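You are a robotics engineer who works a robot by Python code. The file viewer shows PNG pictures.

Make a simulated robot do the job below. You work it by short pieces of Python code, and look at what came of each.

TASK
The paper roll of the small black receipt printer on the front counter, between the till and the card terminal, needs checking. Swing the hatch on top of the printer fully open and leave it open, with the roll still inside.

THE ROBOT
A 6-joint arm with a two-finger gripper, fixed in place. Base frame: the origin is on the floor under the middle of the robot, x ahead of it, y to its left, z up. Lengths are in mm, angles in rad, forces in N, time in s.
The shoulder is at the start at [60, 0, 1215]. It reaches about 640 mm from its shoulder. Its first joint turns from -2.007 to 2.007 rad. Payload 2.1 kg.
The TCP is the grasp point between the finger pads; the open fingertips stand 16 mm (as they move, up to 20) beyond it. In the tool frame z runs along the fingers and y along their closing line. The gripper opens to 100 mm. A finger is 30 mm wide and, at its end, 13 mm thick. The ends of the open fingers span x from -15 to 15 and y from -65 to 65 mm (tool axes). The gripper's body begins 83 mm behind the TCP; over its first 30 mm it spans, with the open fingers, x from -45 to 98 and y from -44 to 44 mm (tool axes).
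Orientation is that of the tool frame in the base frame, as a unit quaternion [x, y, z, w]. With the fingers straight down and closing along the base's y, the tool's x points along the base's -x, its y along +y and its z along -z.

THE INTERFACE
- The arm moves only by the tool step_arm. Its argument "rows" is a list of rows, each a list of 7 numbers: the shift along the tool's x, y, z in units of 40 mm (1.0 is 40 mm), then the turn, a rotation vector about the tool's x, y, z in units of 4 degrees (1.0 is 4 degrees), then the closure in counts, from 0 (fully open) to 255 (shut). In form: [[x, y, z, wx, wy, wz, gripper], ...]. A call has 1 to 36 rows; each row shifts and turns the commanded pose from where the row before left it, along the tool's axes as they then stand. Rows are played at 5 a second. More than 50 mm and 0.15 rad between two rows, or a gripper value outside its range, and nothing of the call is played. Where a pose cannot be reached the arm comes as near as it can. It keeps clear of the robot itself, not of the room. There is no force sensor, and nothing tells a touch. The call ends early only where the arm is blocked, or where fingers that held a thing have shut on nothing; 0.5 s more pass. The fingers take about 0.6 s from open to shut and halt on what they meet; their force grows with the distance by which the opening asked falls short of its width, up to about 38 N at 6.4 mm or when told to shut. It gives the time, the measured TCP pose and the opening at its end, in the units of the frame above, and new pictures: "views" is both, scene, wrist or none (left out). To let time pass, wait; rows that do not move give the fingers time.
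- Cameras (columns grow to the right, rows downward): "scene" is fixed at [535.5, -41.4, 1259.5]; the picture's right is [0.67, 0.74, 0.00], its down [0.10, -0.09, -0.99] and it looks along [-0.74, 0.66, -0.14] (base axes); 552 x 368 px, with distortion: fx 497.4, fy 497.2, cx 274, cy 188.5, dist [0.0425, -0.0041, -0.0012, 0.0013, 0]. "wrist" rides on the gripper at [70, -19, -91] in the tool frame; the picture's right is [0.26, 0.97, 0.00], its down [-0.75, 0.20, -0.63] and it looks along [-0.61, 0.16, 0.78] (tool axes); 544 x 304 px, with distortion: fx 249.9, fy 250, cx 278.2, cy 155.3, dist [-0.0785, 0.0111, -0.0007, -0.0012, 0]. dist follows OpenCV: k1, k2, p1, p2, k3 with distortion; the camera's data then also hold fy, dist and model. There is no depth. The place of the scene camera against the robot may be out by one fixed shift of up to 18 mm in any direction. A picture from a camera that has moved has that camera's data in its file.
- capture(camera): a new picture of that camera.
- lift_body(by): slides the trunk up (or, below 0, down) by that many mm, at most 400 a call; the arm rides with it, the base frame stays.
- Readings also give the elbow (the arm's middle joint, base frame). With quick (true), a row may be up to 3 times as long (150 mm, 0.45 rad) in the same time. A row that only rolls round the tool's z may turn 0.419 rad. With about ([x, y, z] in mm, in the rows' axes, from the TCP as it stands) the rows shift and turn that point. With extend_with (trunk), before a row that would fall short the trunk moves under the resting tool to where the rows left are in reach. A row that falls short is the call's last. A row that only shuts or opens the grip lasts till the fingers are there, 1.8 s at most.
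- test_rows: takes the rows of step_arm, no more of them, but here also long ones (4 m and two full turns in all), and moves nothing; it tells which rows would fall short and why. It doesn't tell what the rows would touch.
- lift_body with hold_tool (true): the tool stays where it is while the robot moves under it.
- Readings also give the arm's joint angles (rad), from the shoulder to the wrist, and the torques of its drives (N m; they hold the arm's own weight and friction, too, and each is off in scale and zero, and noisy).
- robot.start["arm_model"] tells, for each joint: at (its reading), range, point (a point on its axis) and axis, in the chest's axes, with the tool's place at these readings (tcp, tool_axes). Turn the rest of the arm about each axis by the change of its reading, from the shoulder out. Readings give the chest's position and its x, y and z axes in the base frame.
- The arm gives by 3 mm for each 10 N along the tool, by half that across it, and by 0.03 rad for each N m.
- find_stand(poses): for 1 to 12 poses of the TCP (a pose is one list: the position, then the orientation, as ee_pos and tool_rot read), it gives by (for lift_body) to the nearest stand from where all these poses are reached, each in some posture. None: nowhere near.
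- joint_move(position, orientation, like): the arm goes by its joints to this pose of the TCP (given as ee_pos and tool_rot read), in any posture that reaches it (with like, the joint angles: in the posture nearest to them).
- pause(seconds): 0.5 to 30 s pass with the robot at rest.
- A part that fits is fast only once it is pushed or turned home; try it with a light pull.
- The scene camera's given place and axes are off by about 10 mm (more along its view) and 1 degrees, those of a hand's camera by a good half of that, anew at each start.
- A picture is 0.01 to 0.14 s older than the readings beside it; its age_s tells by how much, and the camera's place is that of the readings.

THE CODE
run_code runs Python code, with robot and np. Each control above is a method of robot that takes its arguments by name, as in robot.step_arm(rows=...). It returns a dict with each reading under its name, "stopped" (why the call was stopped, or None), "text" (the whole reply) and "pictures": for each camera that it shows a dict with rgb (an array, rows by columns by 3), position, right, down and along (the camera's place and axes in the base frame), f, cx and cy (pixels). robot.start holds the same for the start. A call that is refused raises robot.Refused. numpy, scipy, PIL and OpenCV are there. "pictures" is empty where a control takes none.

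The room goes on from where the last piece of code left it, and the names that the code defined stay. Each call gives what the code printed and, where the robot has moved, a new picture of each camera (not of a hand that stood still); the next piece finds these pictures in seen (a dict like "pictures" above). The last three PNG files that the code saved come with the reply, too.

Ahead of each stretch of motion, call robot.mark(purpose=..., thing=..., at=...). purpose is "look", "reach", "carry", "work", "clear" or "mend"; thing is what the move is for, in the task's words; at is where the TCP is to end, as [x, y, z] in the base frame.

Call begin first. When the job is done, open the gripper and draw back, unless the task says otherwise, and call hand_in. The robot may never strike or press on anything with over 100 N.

Request:
begin()

```text
The code runs in /workdir/runs/start0.
time_s: 0.0
ee_pos: [-51.4, 277.4, 1269.2]
tool_rot: [0.0, 1.0, 0.0, 0.001]
opening: 100.1
joint angles: [-1.95, 0.401, 0.0, 0.887, 0.0, 1.854, 1.95]
joint torques: [0.25, -6.4, 0.56, -2.77, -0.06, -0.02, 0.1]
elbow: [20.0, 103.7, 1401.8]
trunk travel left (down, up): [-850.0, 140.0]
chest position: [-0.2, 0.2, 1215.2]
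chest axes: [[1.0, 0.0, 0.0001], [0.0, 1.0, -0.0003], [-0.0001, 0.0003, 1.0]]
at 0 s; pictures: scene, wrist
```

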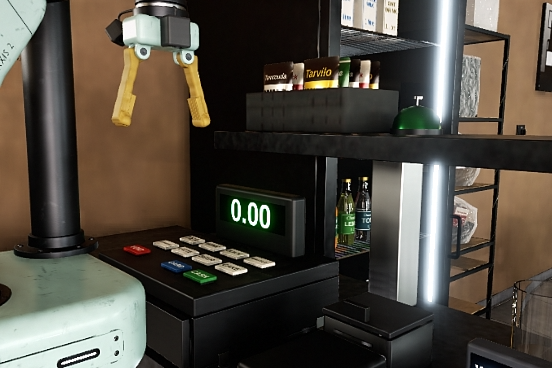

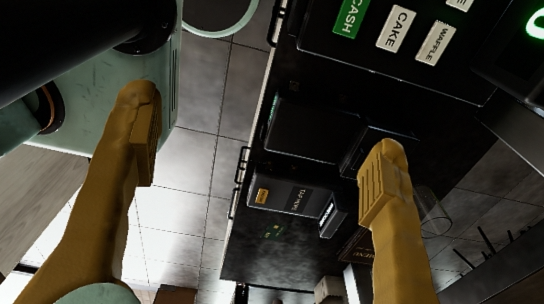

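```python
import numpy as np, cv2
from PIL import Image
print(robot.start.keys())
print(robot.start['text'])
print(robot.start['arm_model'])
for k,v in robot.start['pictures'].items():
    print(k,{a:b for a,b in v.items() if a!='rgb'})
def up(p,name,box=None,s=3,gamma=0.5):
    im=p['rgb'] if isinstance(p,dict) else p
    im=np.asarray(im)
    if box: im=im[box[1]:box[3],box[0]:box[2]]
    im=(255*(im/255.)**gamma).astype(np.uint8)
    im=cv2.resize(im,None,fx=s,fy=s,interpolation=cv2.INTER_CUBIC)
    Image.fromarray(im).save(name)
S0=robot.start['pictures']['scene'];W0=robot.start['pictures']['wrist']
up(S0,'a.png',s=2.5,gamma=.6)
up(S0,'b.png',(220,260,552,368),s=4,gamma=.5)
up(W0,'c.png',(220,60,460,290),s=5,gamma=.5)
```

```text
dict_keys(['stopped', 'text', 'time_s', 'ee_pos', 'tool_rot', 'opening', 'joint angles', 'joint torques', 'elbow', 'trunk travel left (down, up)', 'chest position', 'chest axes', 'pictures', 'arm_model'])
time_s: 0.0
ee_pos: [-51.4, 277.4, 1269.2]
tool_rot: [0.0, 1.0, 0.0, 0.001]
opening: 100.1
joint angles: [-1.95, 0.401, 0.0, 0.887, 0.0, 1.854, 1.95]
joint torques: [0.25, -6.4, 0.56, -2.77, -0.06, -0.02, 0.1]
elbow: [20.0, 103.7, 1401.8]
trunk travel left (down, up): [-850.0, 140.0]
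chest position: [-0.2, 0.2, 1215.2]
chest axes: [[1.0, 0.0, 0.0001], [0.0, 1.0, -0.0003], [-0.0001, 0.0003, 1.0]]
{'at': [-1.94901, 0.40212, 0.0, 0.88645, 0.0, 1.85302, 1.94901], 'range': [[-1.95477, 1.95477], [-0.31416, 2.70526], [0.0, 0.0], [0.03491, 2.56563], [-2.86234, 2.86234], [-2.00713, 2.00713], [-3.00197, 3.00197]], 'point': [[60.1, -0.3, -100.0], [60.1, -0.3, 0.0], [50.6, 23.5, 60.3], [18.4, 104.7, 189.3], [-1.4, 154.5, 236.1], [-50.0, 276.9, 274.3], [-50.0, 276.9, 204.3]], 'axis': [[-0.0001, 0.0003, -1.0], [-0.9293, -0.3693, 0.0], [0.0, 0.0, 0.0], [-0.9293, -0.3693, 0.0], [-0.3546, 0.8925, 0.2788], [-0.9293, -0.3692, -0.0001], [-0.0001, 0.0003, -1.0]], 'slides': [False, False, False, False, False, False, False], 'tcp': [-50.0, 276.9, 54.3], 'tool_axes': [[-1.0, 0.0001, 0.0001], [0.0001, 1.0, 0.0003], [-0.0001, 0.0003, -1.0]]}
scene {'position': array([ 535.5,  -41.4, 1259.5]), 'right': array([0.6705, 0.7419, 0.    ]), 'down': array([ 0.1003, -0.0906, -0.9908]), 'along': array([-0.7351,  0.6643, -0.1352]), 'f': 497.4, 'cx': 274.0, 'cy': 188.5, 'fy': 497.2, 'dist': array([ 0.0425, -0.0041, -0.0012,  0.0013,  0.    ]), 'model': 'radial', 'age_s': 0.026}
wrist {'position': array([-120.2,  259. , 1359.4]), 'right': array([-2.569e-01,  9.664e-01,  3.000e-04]), 'down': array([0.7511, 0.1995, 0.6293]), 'along': array([ 0.6082,  0.1619, -0.7771]), 'f': 249.9, 'cx': 278.2, 'cy': 155.3, 'fy': 250.0, 'dist': array([-0.0785,  0.0111, -0.0007, -0.0012,  0.    ]), 'model': 'radial', 'age_s': 0.047}
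at 0 s; pictures: a.png, b.png, c.png
```

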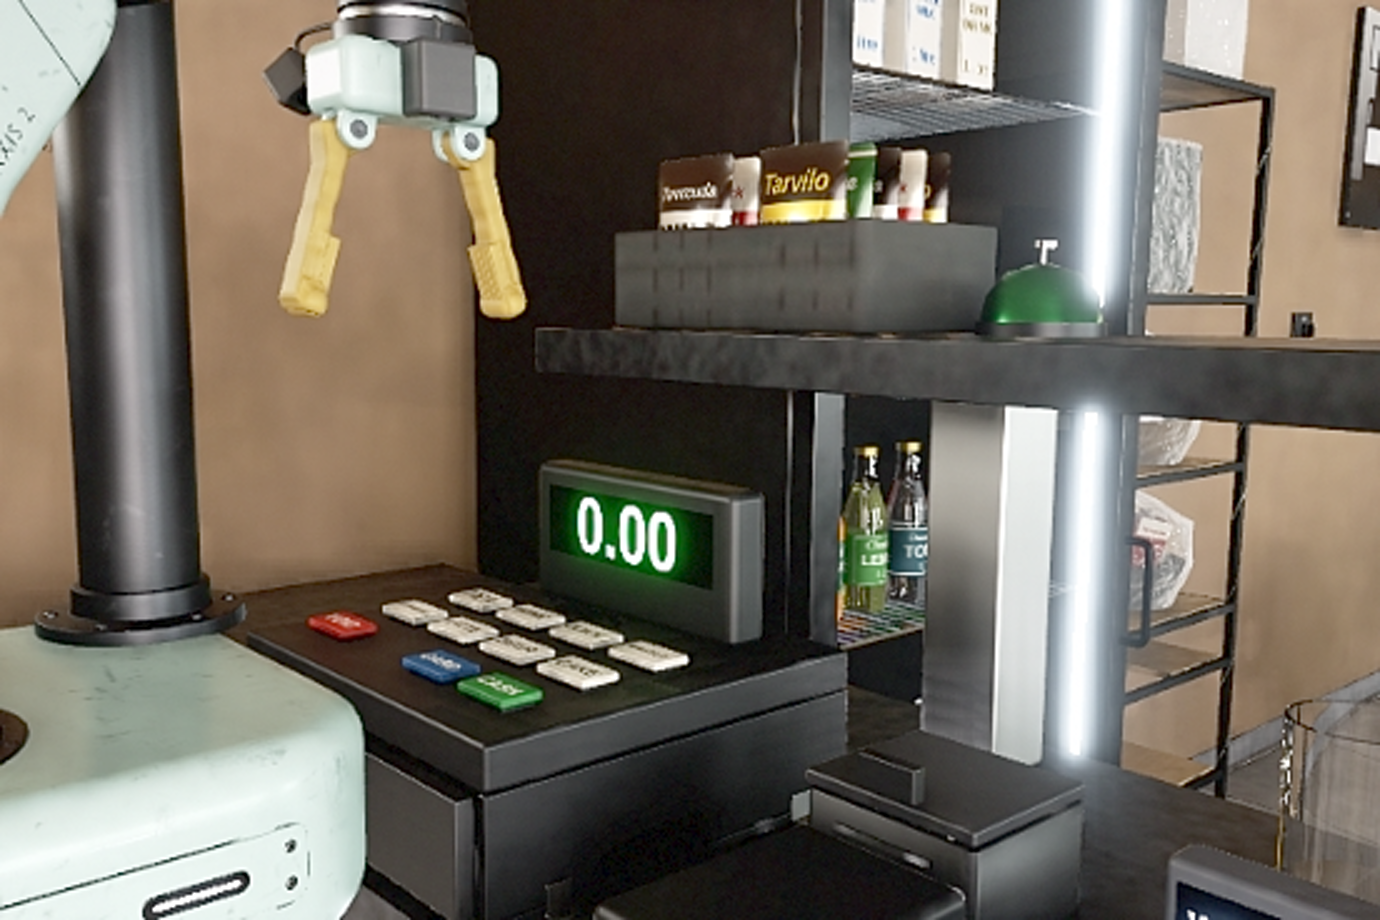

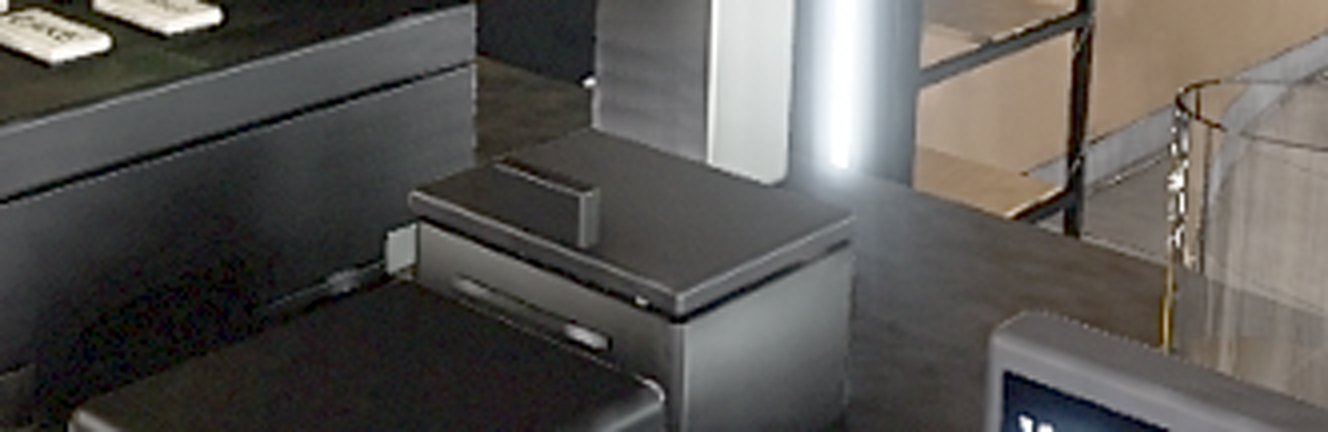

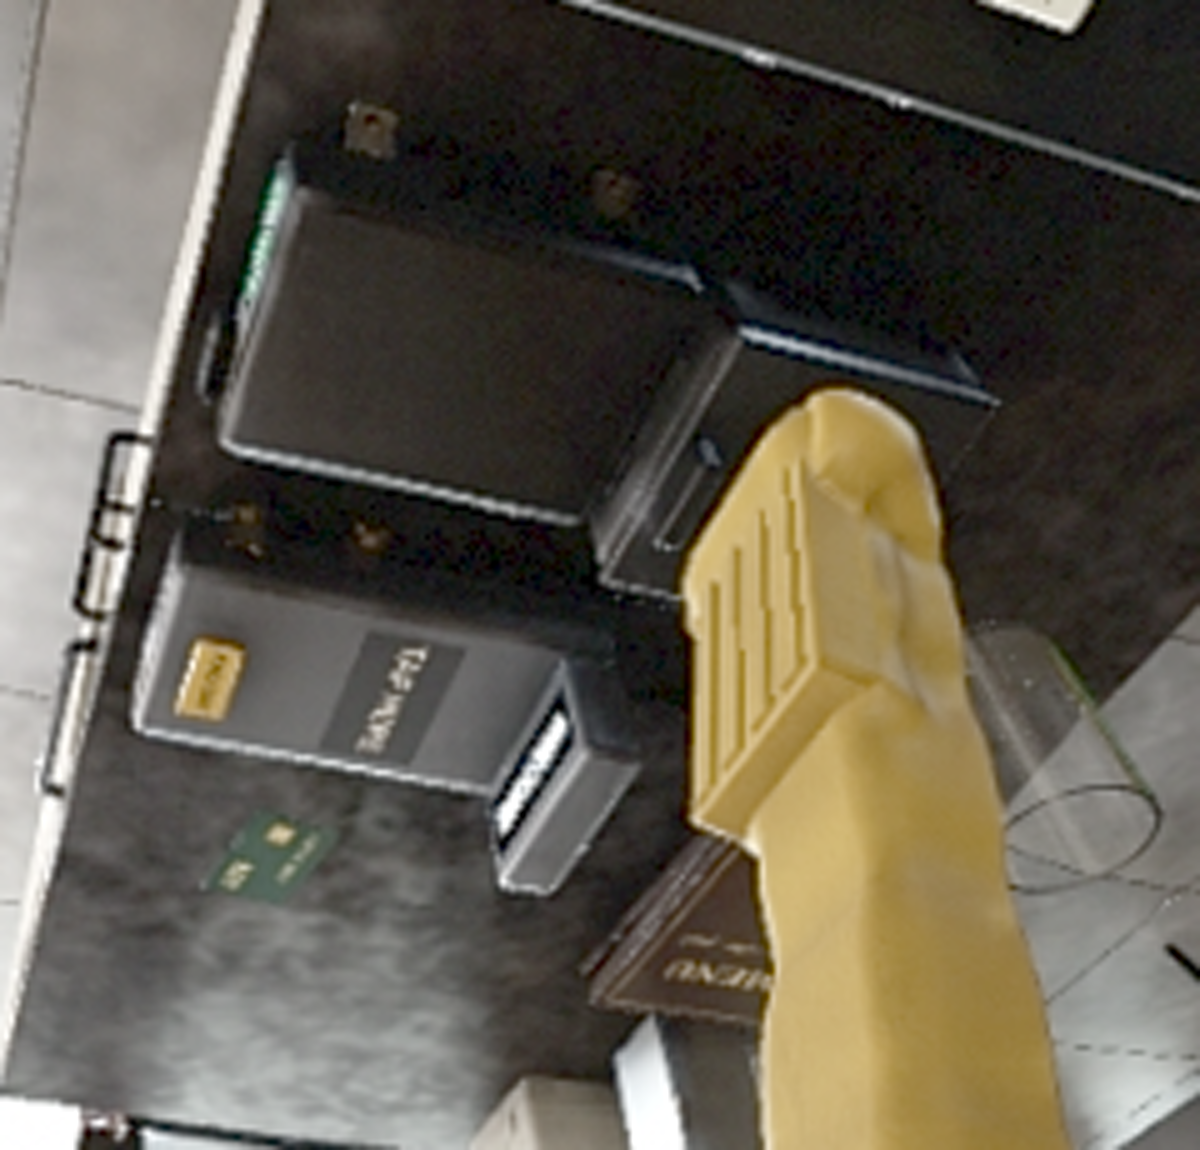

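```python
from scipy.spatial.transform import Rotation as R
def KM(p): return np.array([[p['f'],0,p['cx']],[0,p['fy'],p['cy']],[0,0,1.]])
def RM(p): return np.array([p['right'],p['down'],p['along']]).T
def ray(p,uv):
    n=cv2.undistortPoints(np.array([[uv]],float),KM(p),np.array(p['dist'],float))[0,0]
    d=RM(p)@np.array([n[0],n[1],1]);return np.array(p['position'],float),d/np.linalg.norm(d)
def proj(p,X):
    X=np.atleast_2d(np.array(X,float));c=(X-p['position'])@RM(p)
    return cv2.projectPoints(c,np.zeros(3),np.zeros(3),KM(p),np.array(p['dist'],float))[0][:,0]
def tri(*obs):
    A=np.zeros((3,3));b=np.zeros(3);rs=[ray(*o) for o in obs]
    for o,d in rs:
        M=np.eye(3)-np.outer(d,d);A+=M;b+=M@o
    X=np.linalg.solve(A,b)
    return X.round(1),[round(float(np.linalg.norm(np.cross(X-o,d))),1) for o,d in rs]
def onz(p,uv,z):
    o,d=ray(p,uv);return (o+d*(z-o[2])/d[2]).round(1)
def cp(uv,o,s): return (o[0]+(uv[0]+.5)/s-.5,o[1]+(uv[1]+.5)/s-.5)
b=lambda *uv:cp(uv,(220,260),4); c=lambda *uv:cp(uv,(220,60),5); a=lambda *uv:cp(uv,(0,0),2.5)
print('FL',tri((S0,b(410,195)),(W0,c(745,330))))
print('FR',tri((S0,b(680,298)),(W0,c(603,580))))
print('BL',tri((S0,b(595,128)),(W0,c(997,403))))
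print('tab L',tri((S0,b(500,162)),(W0,c(712,460))))
print('tab R',tri((S0,b(590,190)),(W0,c(665,545))))
print('body FL',tri((S0,b(75,415)),(W0,c(300,190))))
print('body BR',tri((S0,b(660,390)),(W0,c(585,522))))
print('CASH',tri((S0,a(500,688)),(W0,(351,15))))
print('CAKE',tri((S0,a(578,670)),(W0,(397,29))))
print('WAFFLE',tri((S0,a(648,652)),(W0,(435,43))))
print('till FR',tri((S0,a(487,745)),(W0,(298,48))))
print('till BR',tri((S0,a(845,655)),(W0,(482,106))))
print('fingers in scene',proj(S0,[[-51.4,277.4-56,1253],[-51.4,277.4+56,1253]]), a(303,315),a(503,318))
up(W0,'c.png',s=3,gamma=.5)
```

```text
FL (array([ 65.9, 475.4, 987.5]), [1.7, 1.7])
FR (array([186.6, 471.5, 991.2]), [0.4, 0.4])
BL (array([ 68.2, 582.5, 988.6]), [0.9, 0.9])
tab L (array([ 107.1,  476.1, 1011.1]), [1.7, 1.7])
tab R (array([ 146.8,  475.5, 1013.2]), [0.9, 0.9])
body FL (array([ 69.8, 314.9, 959. ]), [3.8, 3.8])
body BR (array([182.7, 467.7, 960.5]), [0.5, 0.5])
CASH (array([ -89.4,  363.3, 1024.1]), [5.5, 5.5])
CAKE (array([ -91.7,  426.4, 1022. ]), [4.3, 4.3])
WAFFLE (array([ -91.4,  485.5, 1022.1]), [4.5, 4.5])
till FR (array([ -31.7,  314.9, 1015.5]), [6.5, 6.5])
till BR (array([ -32.4,  627. , 1008.8]), [1.1, 1.1])
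fingers in scene [[110.60341846 125.68194442]
 [189.59043012 125.32080303]] (120.9, 125.7) (200.9, 126.9)
at 0 s; pictures: c.png
```

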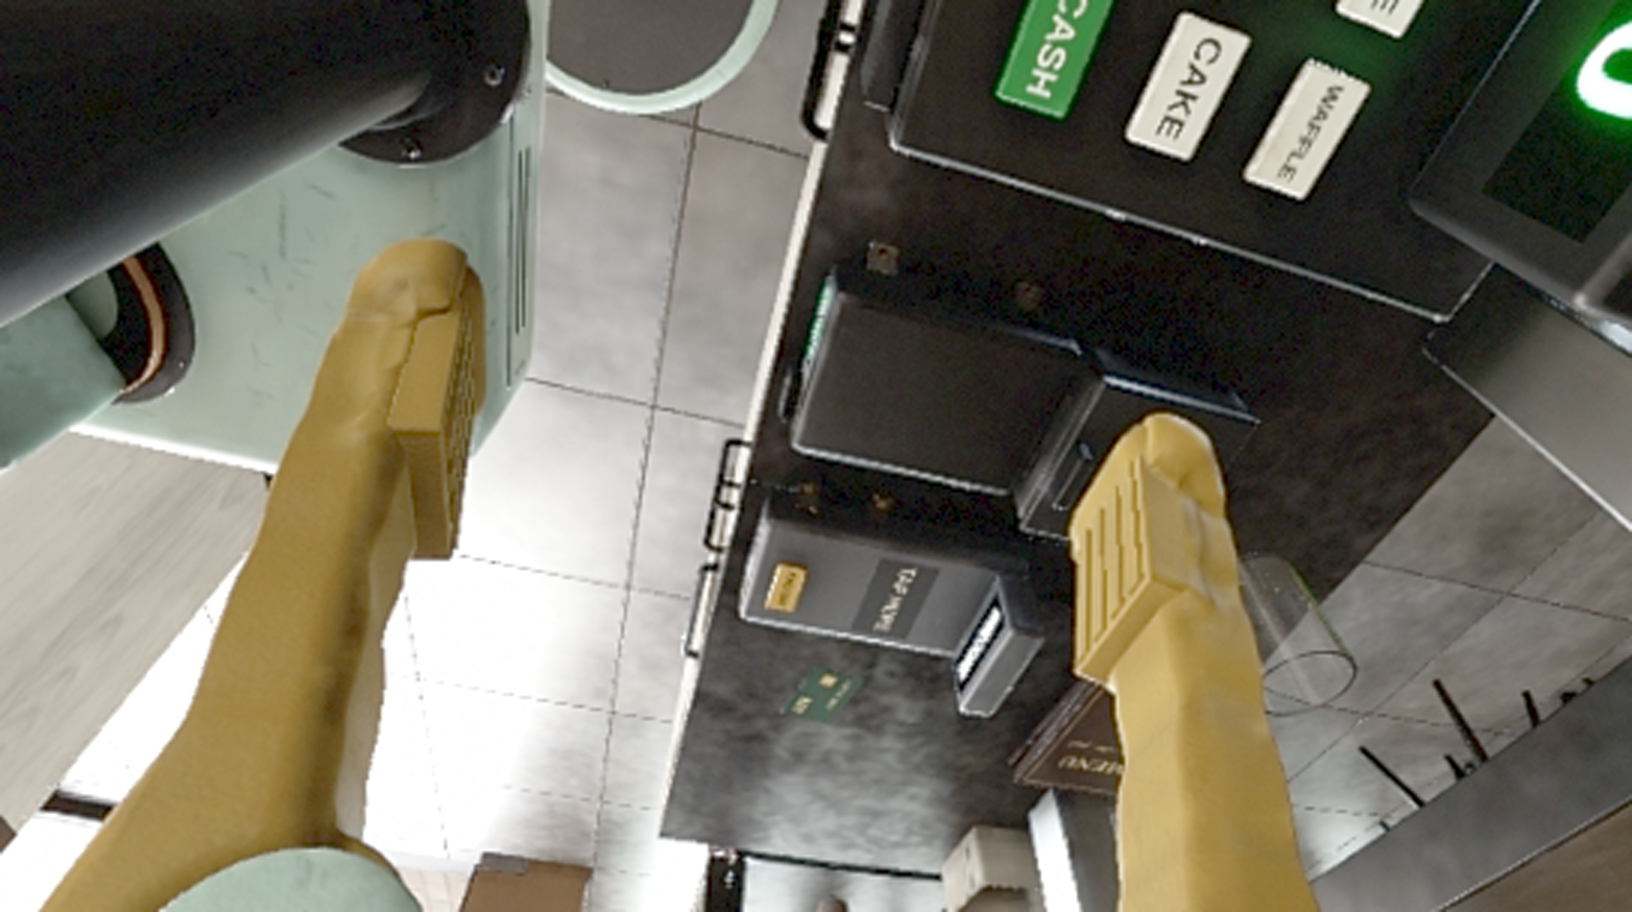

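```python
def avg(cam,n=8):
    ps=[robot.capture(camera=cam)['pictures'][cam] for _ in range(n)]
    p=dict(ps[-1]);st=np.array([q['rgb'] for q in ps],float);p['rgb']=st.mean(0);p['sd']=st.std(0).mean();return p
def up(p,name,box=None,s=3,gamma=0.5,gain=1,pts=None,lines=None):
    im=np.asarray(p['rgb'],float)
    if box is None: box=(0,0,im.shape[1],im.shape[0])
    im=im[box[1]:box[3],box[0]:box[2]]
    im=cv2.resize(im,None,fx=s,fy=s,interpolation=cv2.INTER_CUBIC)
    im=np.ascontiguousarray((255*np.clip(gain*im/255.,0,1)**gamma).astype(np.uint8))
    T=lambda X:[tuple(int(round(v)) for v in ((q-box[:2]+.5)*s-.5)) for q in proj(p,X)]
    if pts is not None:
        for q in T(pts): cv2.circle(im,q,3,(255,0,0),-1)
    for L in (lines or []):
        q=T(L)
        for i in range(len(q)-1): cv2.line(im,q[i],q[i+1],(0,255,255),1,cv2.LINE_AA)
    Image.fromarray(im).save(name)
S0a=avg('scene');W0a=avg('wrist');print(S0a['sd'],W0a['sd'])
up(S0a,'b.png',(305,280,445,368),s=10,gamma=.55,gain=1.5)
up(W0a,'c.png',(325,100,435,190),s=12,gamma=.55,gain=2)
# shelf edge: plane intersections for a line along x
def yz(p,uv):
    o,d=ray(p,uv);return o[1:],d[1:]/np.linalg.norm(d[1:])
def linex(*obs):
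    A=np.zeros((2,2));B=np.zeros(2)
    for o,d in [yz(*q) for q in obs]:
        M=np.eye(2)-np.outer(d,d);A+=M;B+=M@o
    return np.linalg.solve(A,B).round(1)
w=lambda *uv:cp(uv,(0,0),3)
print('shelf bottom',linex((S0,a(1380,430)),(W0,w(1632,660))),linex((S0,a(537,370)),(W0,w(1330,890))))
print('shelf top',linex((S0,a(1380,350)),(W0,w(1632,790))))
print('tab base',onz(S0,b(585,247),989.5),onz(S0,b(598,242),989.5),'corners',[onz(S0,b(*q),989.5) for q in [(410,195),(680,298),(855,213),(595,128)]])
R0=R.from_quat([0,1,0,0])
def ori(t): return R.from_euler('x',t,degrees=True)*R0
for P,t in [([127,480,1005],25),([127,480,1005],35),([127,470,1000],45),([127,470,1000],60),([127,470,1000],75),([127,520,1060],70),([127,600,1070],75),([127,610,1070],85)]:
    print(P,t,robot.find_stand(poses=[list(P)+list(ori(t).as_quat())])['text'])
```

```text
0.6815095330835524 2.9629908408472962
shelf bottom [ 630.9 1195.4] [ 656.7 1194.9]
shelf top [ 627.6 1234.9]
tab base [139.5 484.1 989.5] [139.8 490.8 989.5] corners [array([ 68.4, 474.7, 989.5]), array([184.5, 474. , 989.5]), array([183.8, 579.7, 989.5]), array([ 69. , 582.4, 989.5])]
[127, 480, 1005] 25 by: 0.0
[127, 480, 1005] 35 by: 0.0
[127, 470, 1000] 45 by: 0.0
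[127, 470, 1000] 60 by: 0.0
[127, 470, 1000] 75 by: 0.0
[127, 520, 1060] 70 by: 0.0
[127, 600, 1070] 75 by: -100.0
[127, 610, 1070] 85 by: -100.0
at 0 s; pictures: scene, wrist, b.png, c.png
```

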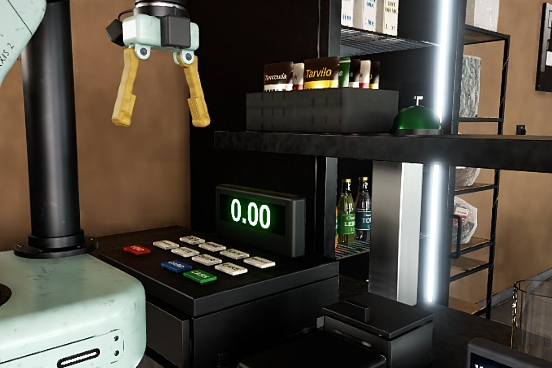

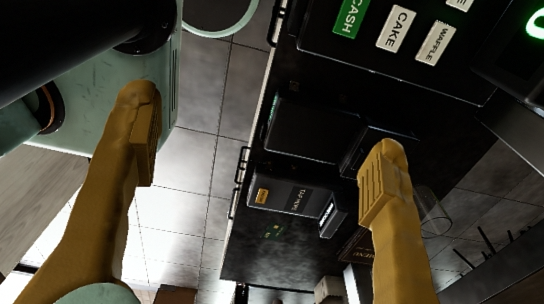

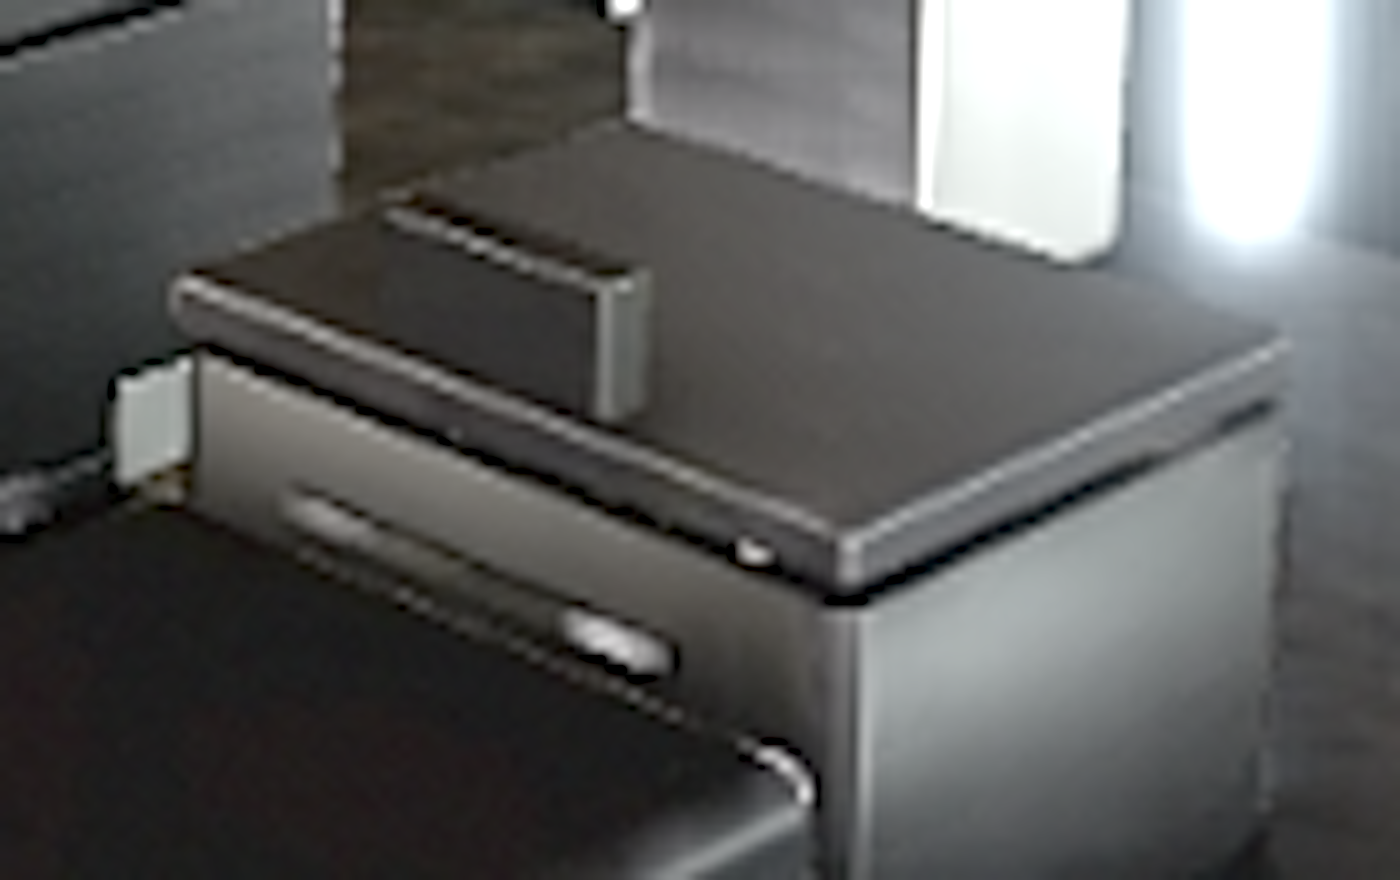

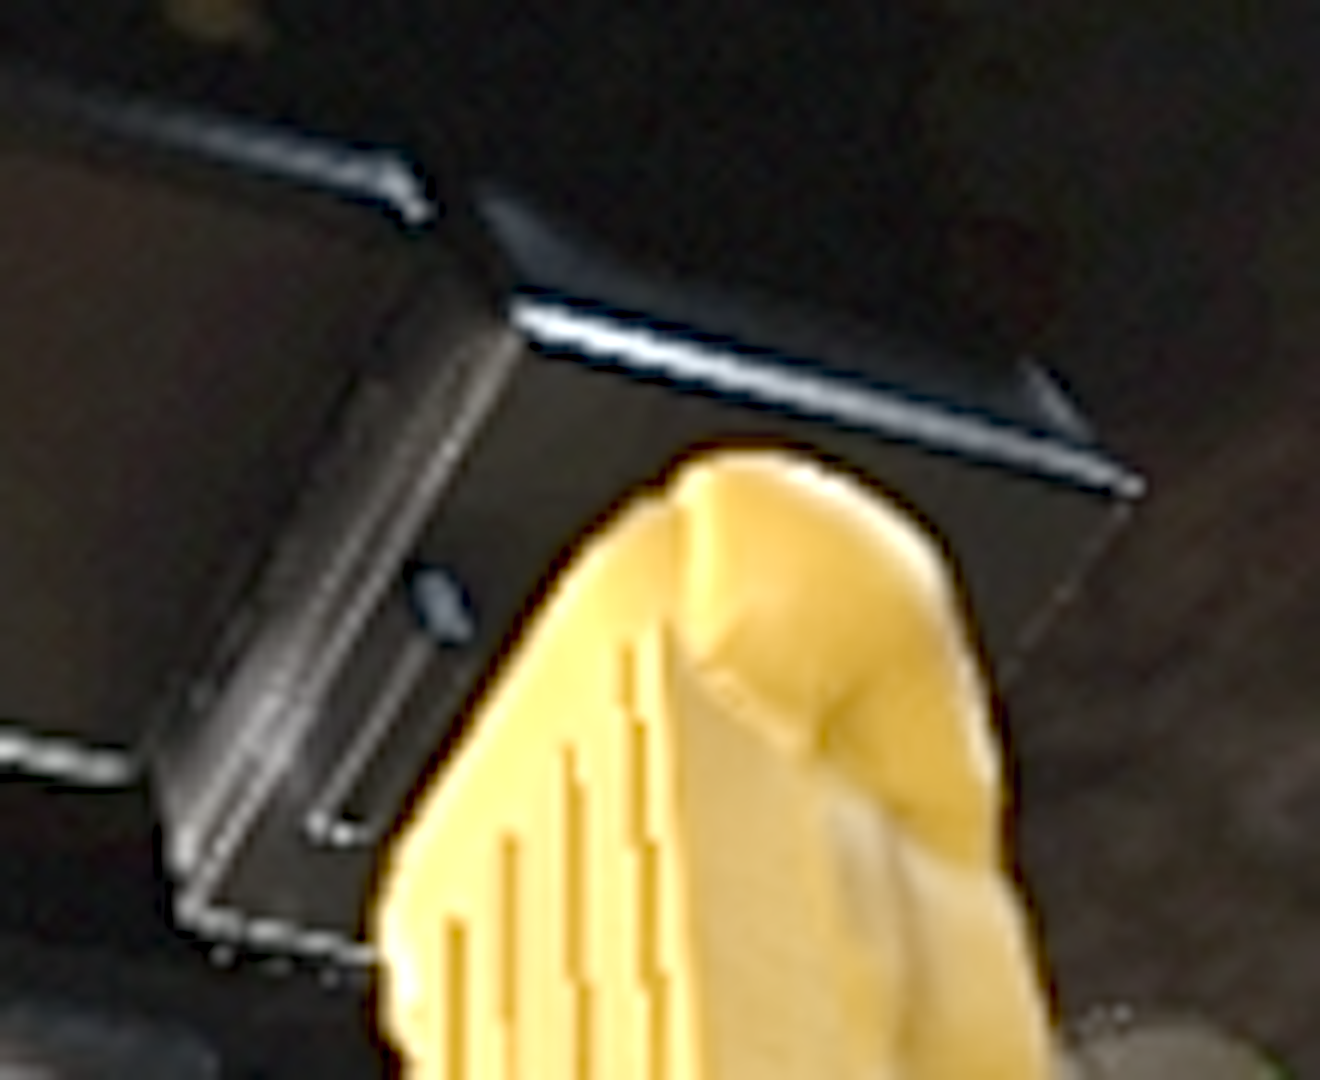

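```python
from scipy.optimize import least_squares
AM=robot.start['arm_model']
def fk(q,chest=(0,0,1215.2)):
    Rr=np.array(AM['tool_axes']).T;P=np.array(AM['tcp'],float)
    for i in [6,5,4,3,1,0]:
        ax=np.array(AM['axis'][i]);ax=ax/np.linalg.norm(ax);M=R.from_rotvec(ax*(q[i]-AM['at'][i])).as_matrix();pt=np.array(AM['point'][i])
        P=pt+M@(P-pt);Rr=M@Rr
    return P+np.array(chest),R.from_matrix(Rr)
def ik(P,Ro,q0,chest=(0,0,1215.2)):
    idx=[0,1,3,4,5,6]
    def f(x):
        q=np.zeros(7);q[idx]=x;p,r=fk(q,chest);return np.r_[p-P,200*(r*Ro.inv()).as_rotvec()]
    s=least_squares(f,np.array(q0)[idx]);q=np.zeros(7);q[idx]=s.x;return q,np.linalg.norm(s.fun)
q=[-1.3,1.2,0,1.8,0,-.7,1.57]
for P,t in [([125,415,1035],55),([125,450,995],55),([125,465,1030],65),([125,500,1060],70),([125,560,1090],75),([125,600,1085],80)]:
    q,e=ik(np.array(P),ori(t),q);print(P,t,q.round(2),round(e,2))
q1,_=ik(np.array([125,415,1035]),ori(55),[-1.3,1.2,0,1.8,0,-.7,1.57]);qs=np.array(robot.start['joint angles'])
for s in np.linspace(0,1,9):
    p,r=fk(qs+(q1-qs)*s);print(p.round(),r.apply([0,0,1]).round(2),(p+r.apply([0,-65,18])).round(),(p+r.apply([98,-19,-91])).round())
```

```text
[125, 415, 1035] 55 [-1.3   0.76  0.    2.17 -0.32 -0.76  1.65] 0.0
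[125, 450, 995] 55 [-1.34  0.99  0.    1.9  -0.29 -0.72  1.66] 0.0
[125, 465, 1030] 65 [-1.33  0.98  0.    1.93 -0.28 -0.91  1.64] 0.0
[125, 500, 1060] 70 [-1.35  0.98  0.    1.78 -0.27 -0.85  1.68] 0.0
[125, 560, 1090] 75 [-1.39  1.09  0.    1.4  -0.29 -0.67  1.75] 0.0
[125, 600, 1085] 80 [-1.4   1.34  0.    0.97 -0.3  -0.58  1.8 ] 0.0
[ -50.  276. 1270.] [ 0. -0. -1.] [ -50.  211. 1252.] [-148.  257. 1361.]
[ -33.  333. 1227.] [ 0.    0.13 -0.99] [ -36.  271. 1200.] [-132.  307. 1315.]
[  -7.  380. 1185.] [ 0.02  0.25 -0.97] [ -11.  322. 1151.] [-108.  346. 1268.]
[  24.  415. 1145.] [ 0.04  0.37 -0.93] [  20.  361. 1105.] [ -79.  371. 1221.]
[  54.  437. 1110.] [ 0.06  0.47 -0.88] [  53.  388. 1063.] [ -49.  383. 1178.]
[  81.  446. 1080.] [ 0.06  0.57 -0.82] [  81.  403. 1028.] [ -22.  383. 1140.]
[ 102.  444. 1056.] [ 0.05  0.66 -0.75] [103. 408. 999.] [   0.  373. 1108.]
[ 117.  433. 1040.] [ 0.02  0.74 -0.67] [118. 403. 980.] [  17.  354. 1085.]
[ 125.  415. 1035.] [ 0.    0.82 -0.57] [125. 392. 971.] [  27.  330. 1072.]
at 0 s; pictures: none, as the robot has not moved
```

```python
P1=[125,408,1062]
q1,_=ik(np.array(P1),ori(55),q1);print(q1.round(2))
robot.mark(purpose='reach',thing='hatch of the receipt printer',at=P1)
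r=robot.joint_move(position=P1,orientation=[float(v) for v in ori(55).as_quat()],like=[float(v) for v in q1]);print(r['text'])
r1=r
S1=avg('scene');W1=avg('wrist')
up(S1,'a.png',s=2.5,gamma=.6);up(W1,'c.png',s=3,gamma=.55)
```

```text
[-1.29  0.63  0.    2.23 -0.36 -0.7   1.69]
time_s: 3.1
ee_pos: [124.6, 409.0, 1061.9]
tool_rot: [0.002, 0.888, 0.46, 0.0]
opening: 100.1
joint angles: [-1.299, 0.627, 0.0, 2.236, -0.349, -0.691, 1.688]
joint torques: [0.46, -7.57, 0.4, -2.27, -0.1, -0.91, 0.15]
elbow: [98.6, 147.2, 1372.1]
trunk travel left (down, up): [-850.0, 140.0]
chest position: [-0.1, 0.3, 1215.2]
chest axes: [[1.0, 0.0, 0.0], [0.0, 1.0, -0.0003], [0.0, 0.0003, 1.0]]
at 3 s; pictures: scene, wrist, a.png, c.png
```

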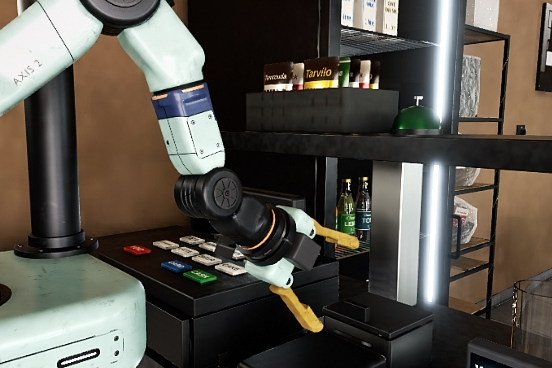

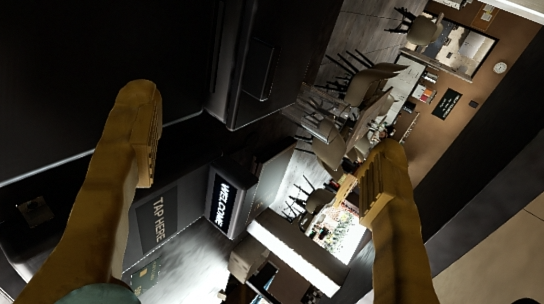

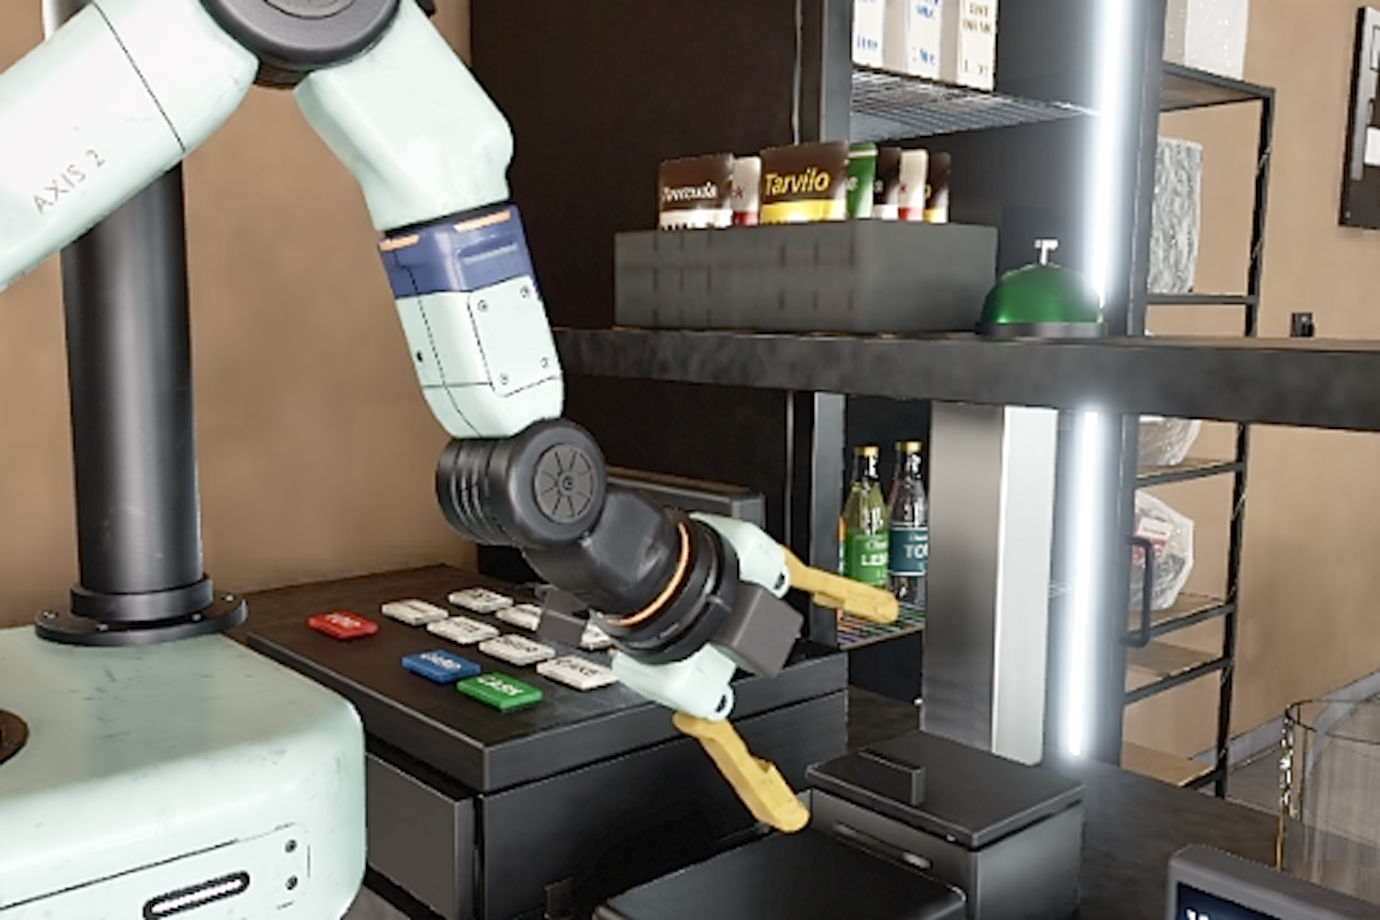

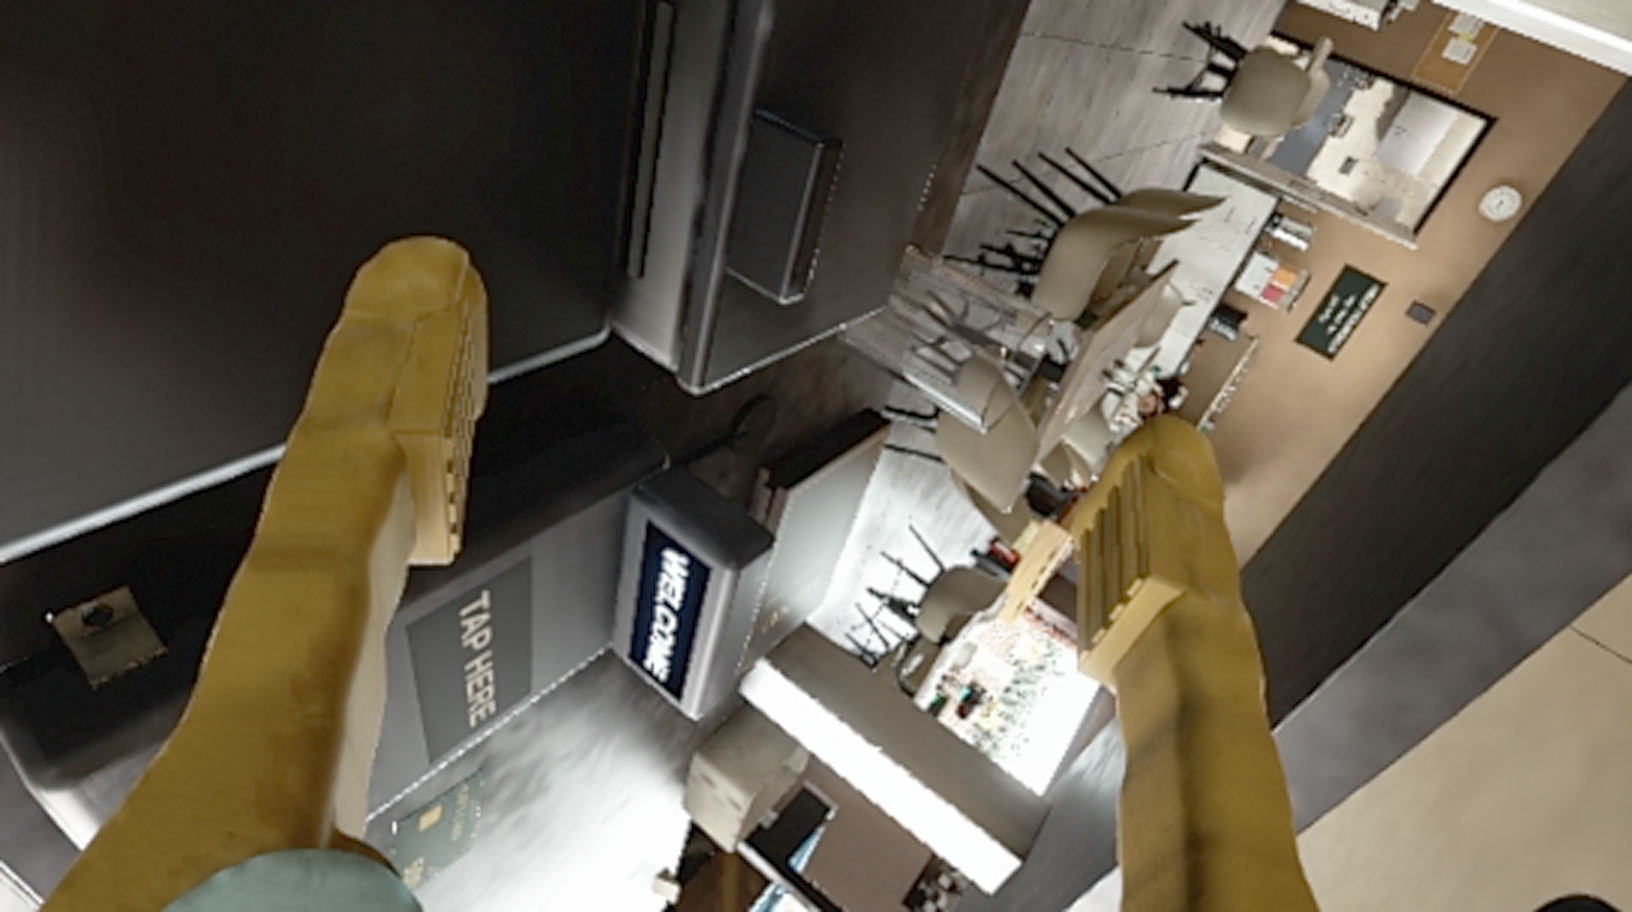

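```python
up(W1,'c.png',(190,0,330,140),s=8,gamma=.55,gain=2)
up(S1,'b.png',(260,200,445,368),s=7,gamma=.55,gain=1.2)
print({k:v for k,v in W1.items() if k!='rgb'})
```

```text
{'position': array([  54.8,  325. , 1098.5]), 'right': array([-0.2553,  0.5567,  0.7906]), 'down': array([ 0.7501, -0.4019,  0.5252]), 'along': array([ 0.61  ,  0.7271, -0.315 ]), 'f': 249.9, 'cx': 278.2, 'cy': 155.3, 'fy': 250.0, 'dist': array([-0.0785,  0.0111, -0.0007, -0.0012,  0.    ]), 'model': 'radial', 'age_s': 0.023, 'sd': np.float64(2.197255018746439)}
at 3 s; pictures: c.png, b.png
```

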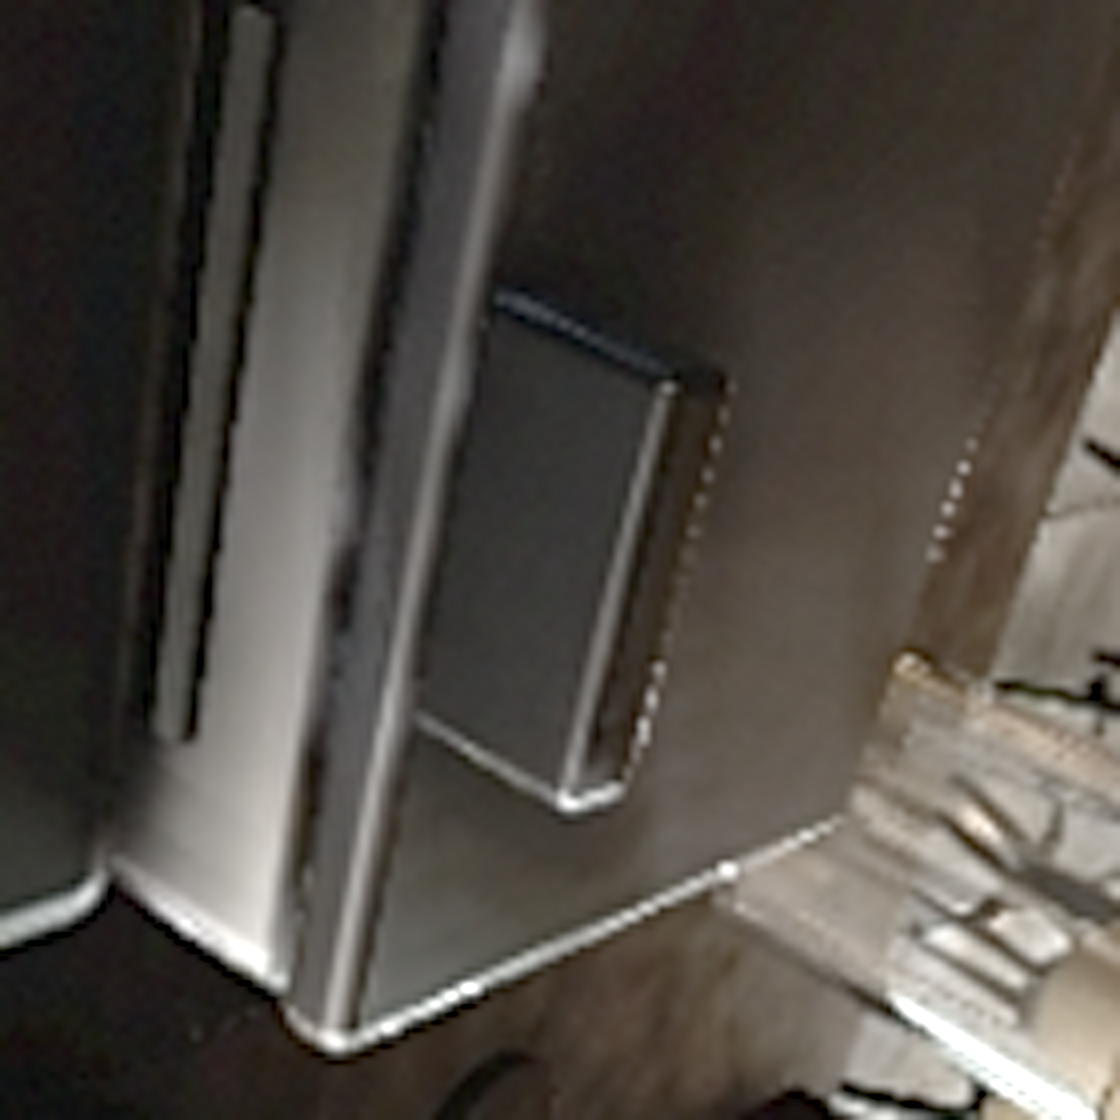

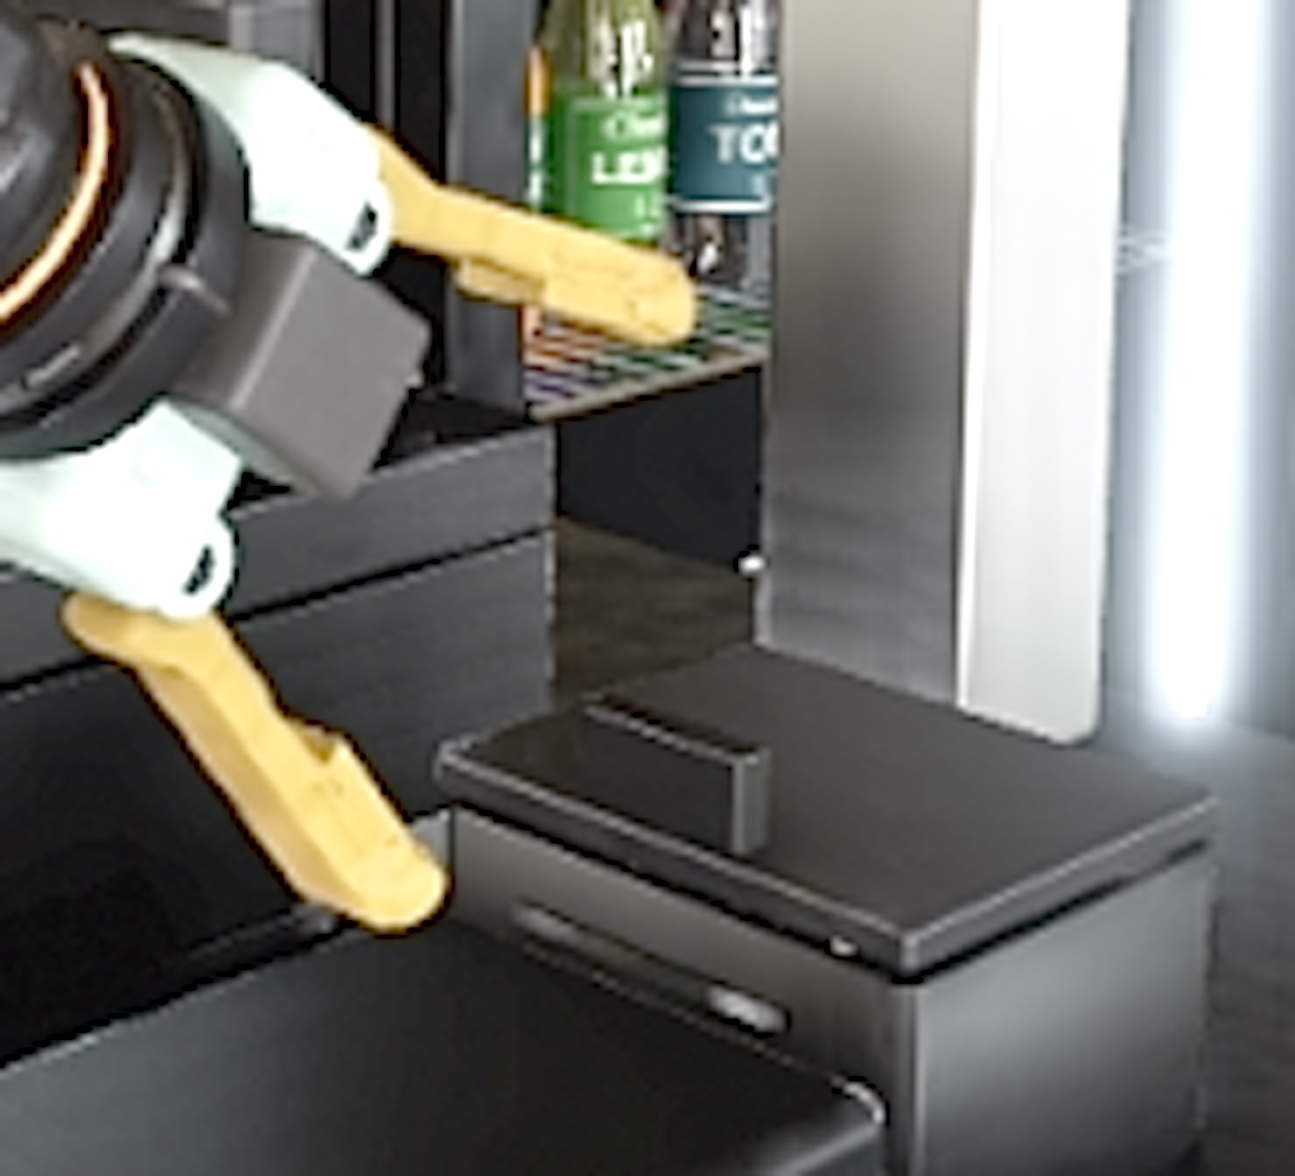

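```python
up(S0a,'a.png',(100,35,220,135),s=10,gamma=1)
up(W0a,'b.png',(90,70,190,200),s=8,gamma=.7)
up(W0a,'c.png',(340,125,440,255),s=8,gamma=.7)
```

```text
at 3 s; pictures: a.png, b.png, c.png
```

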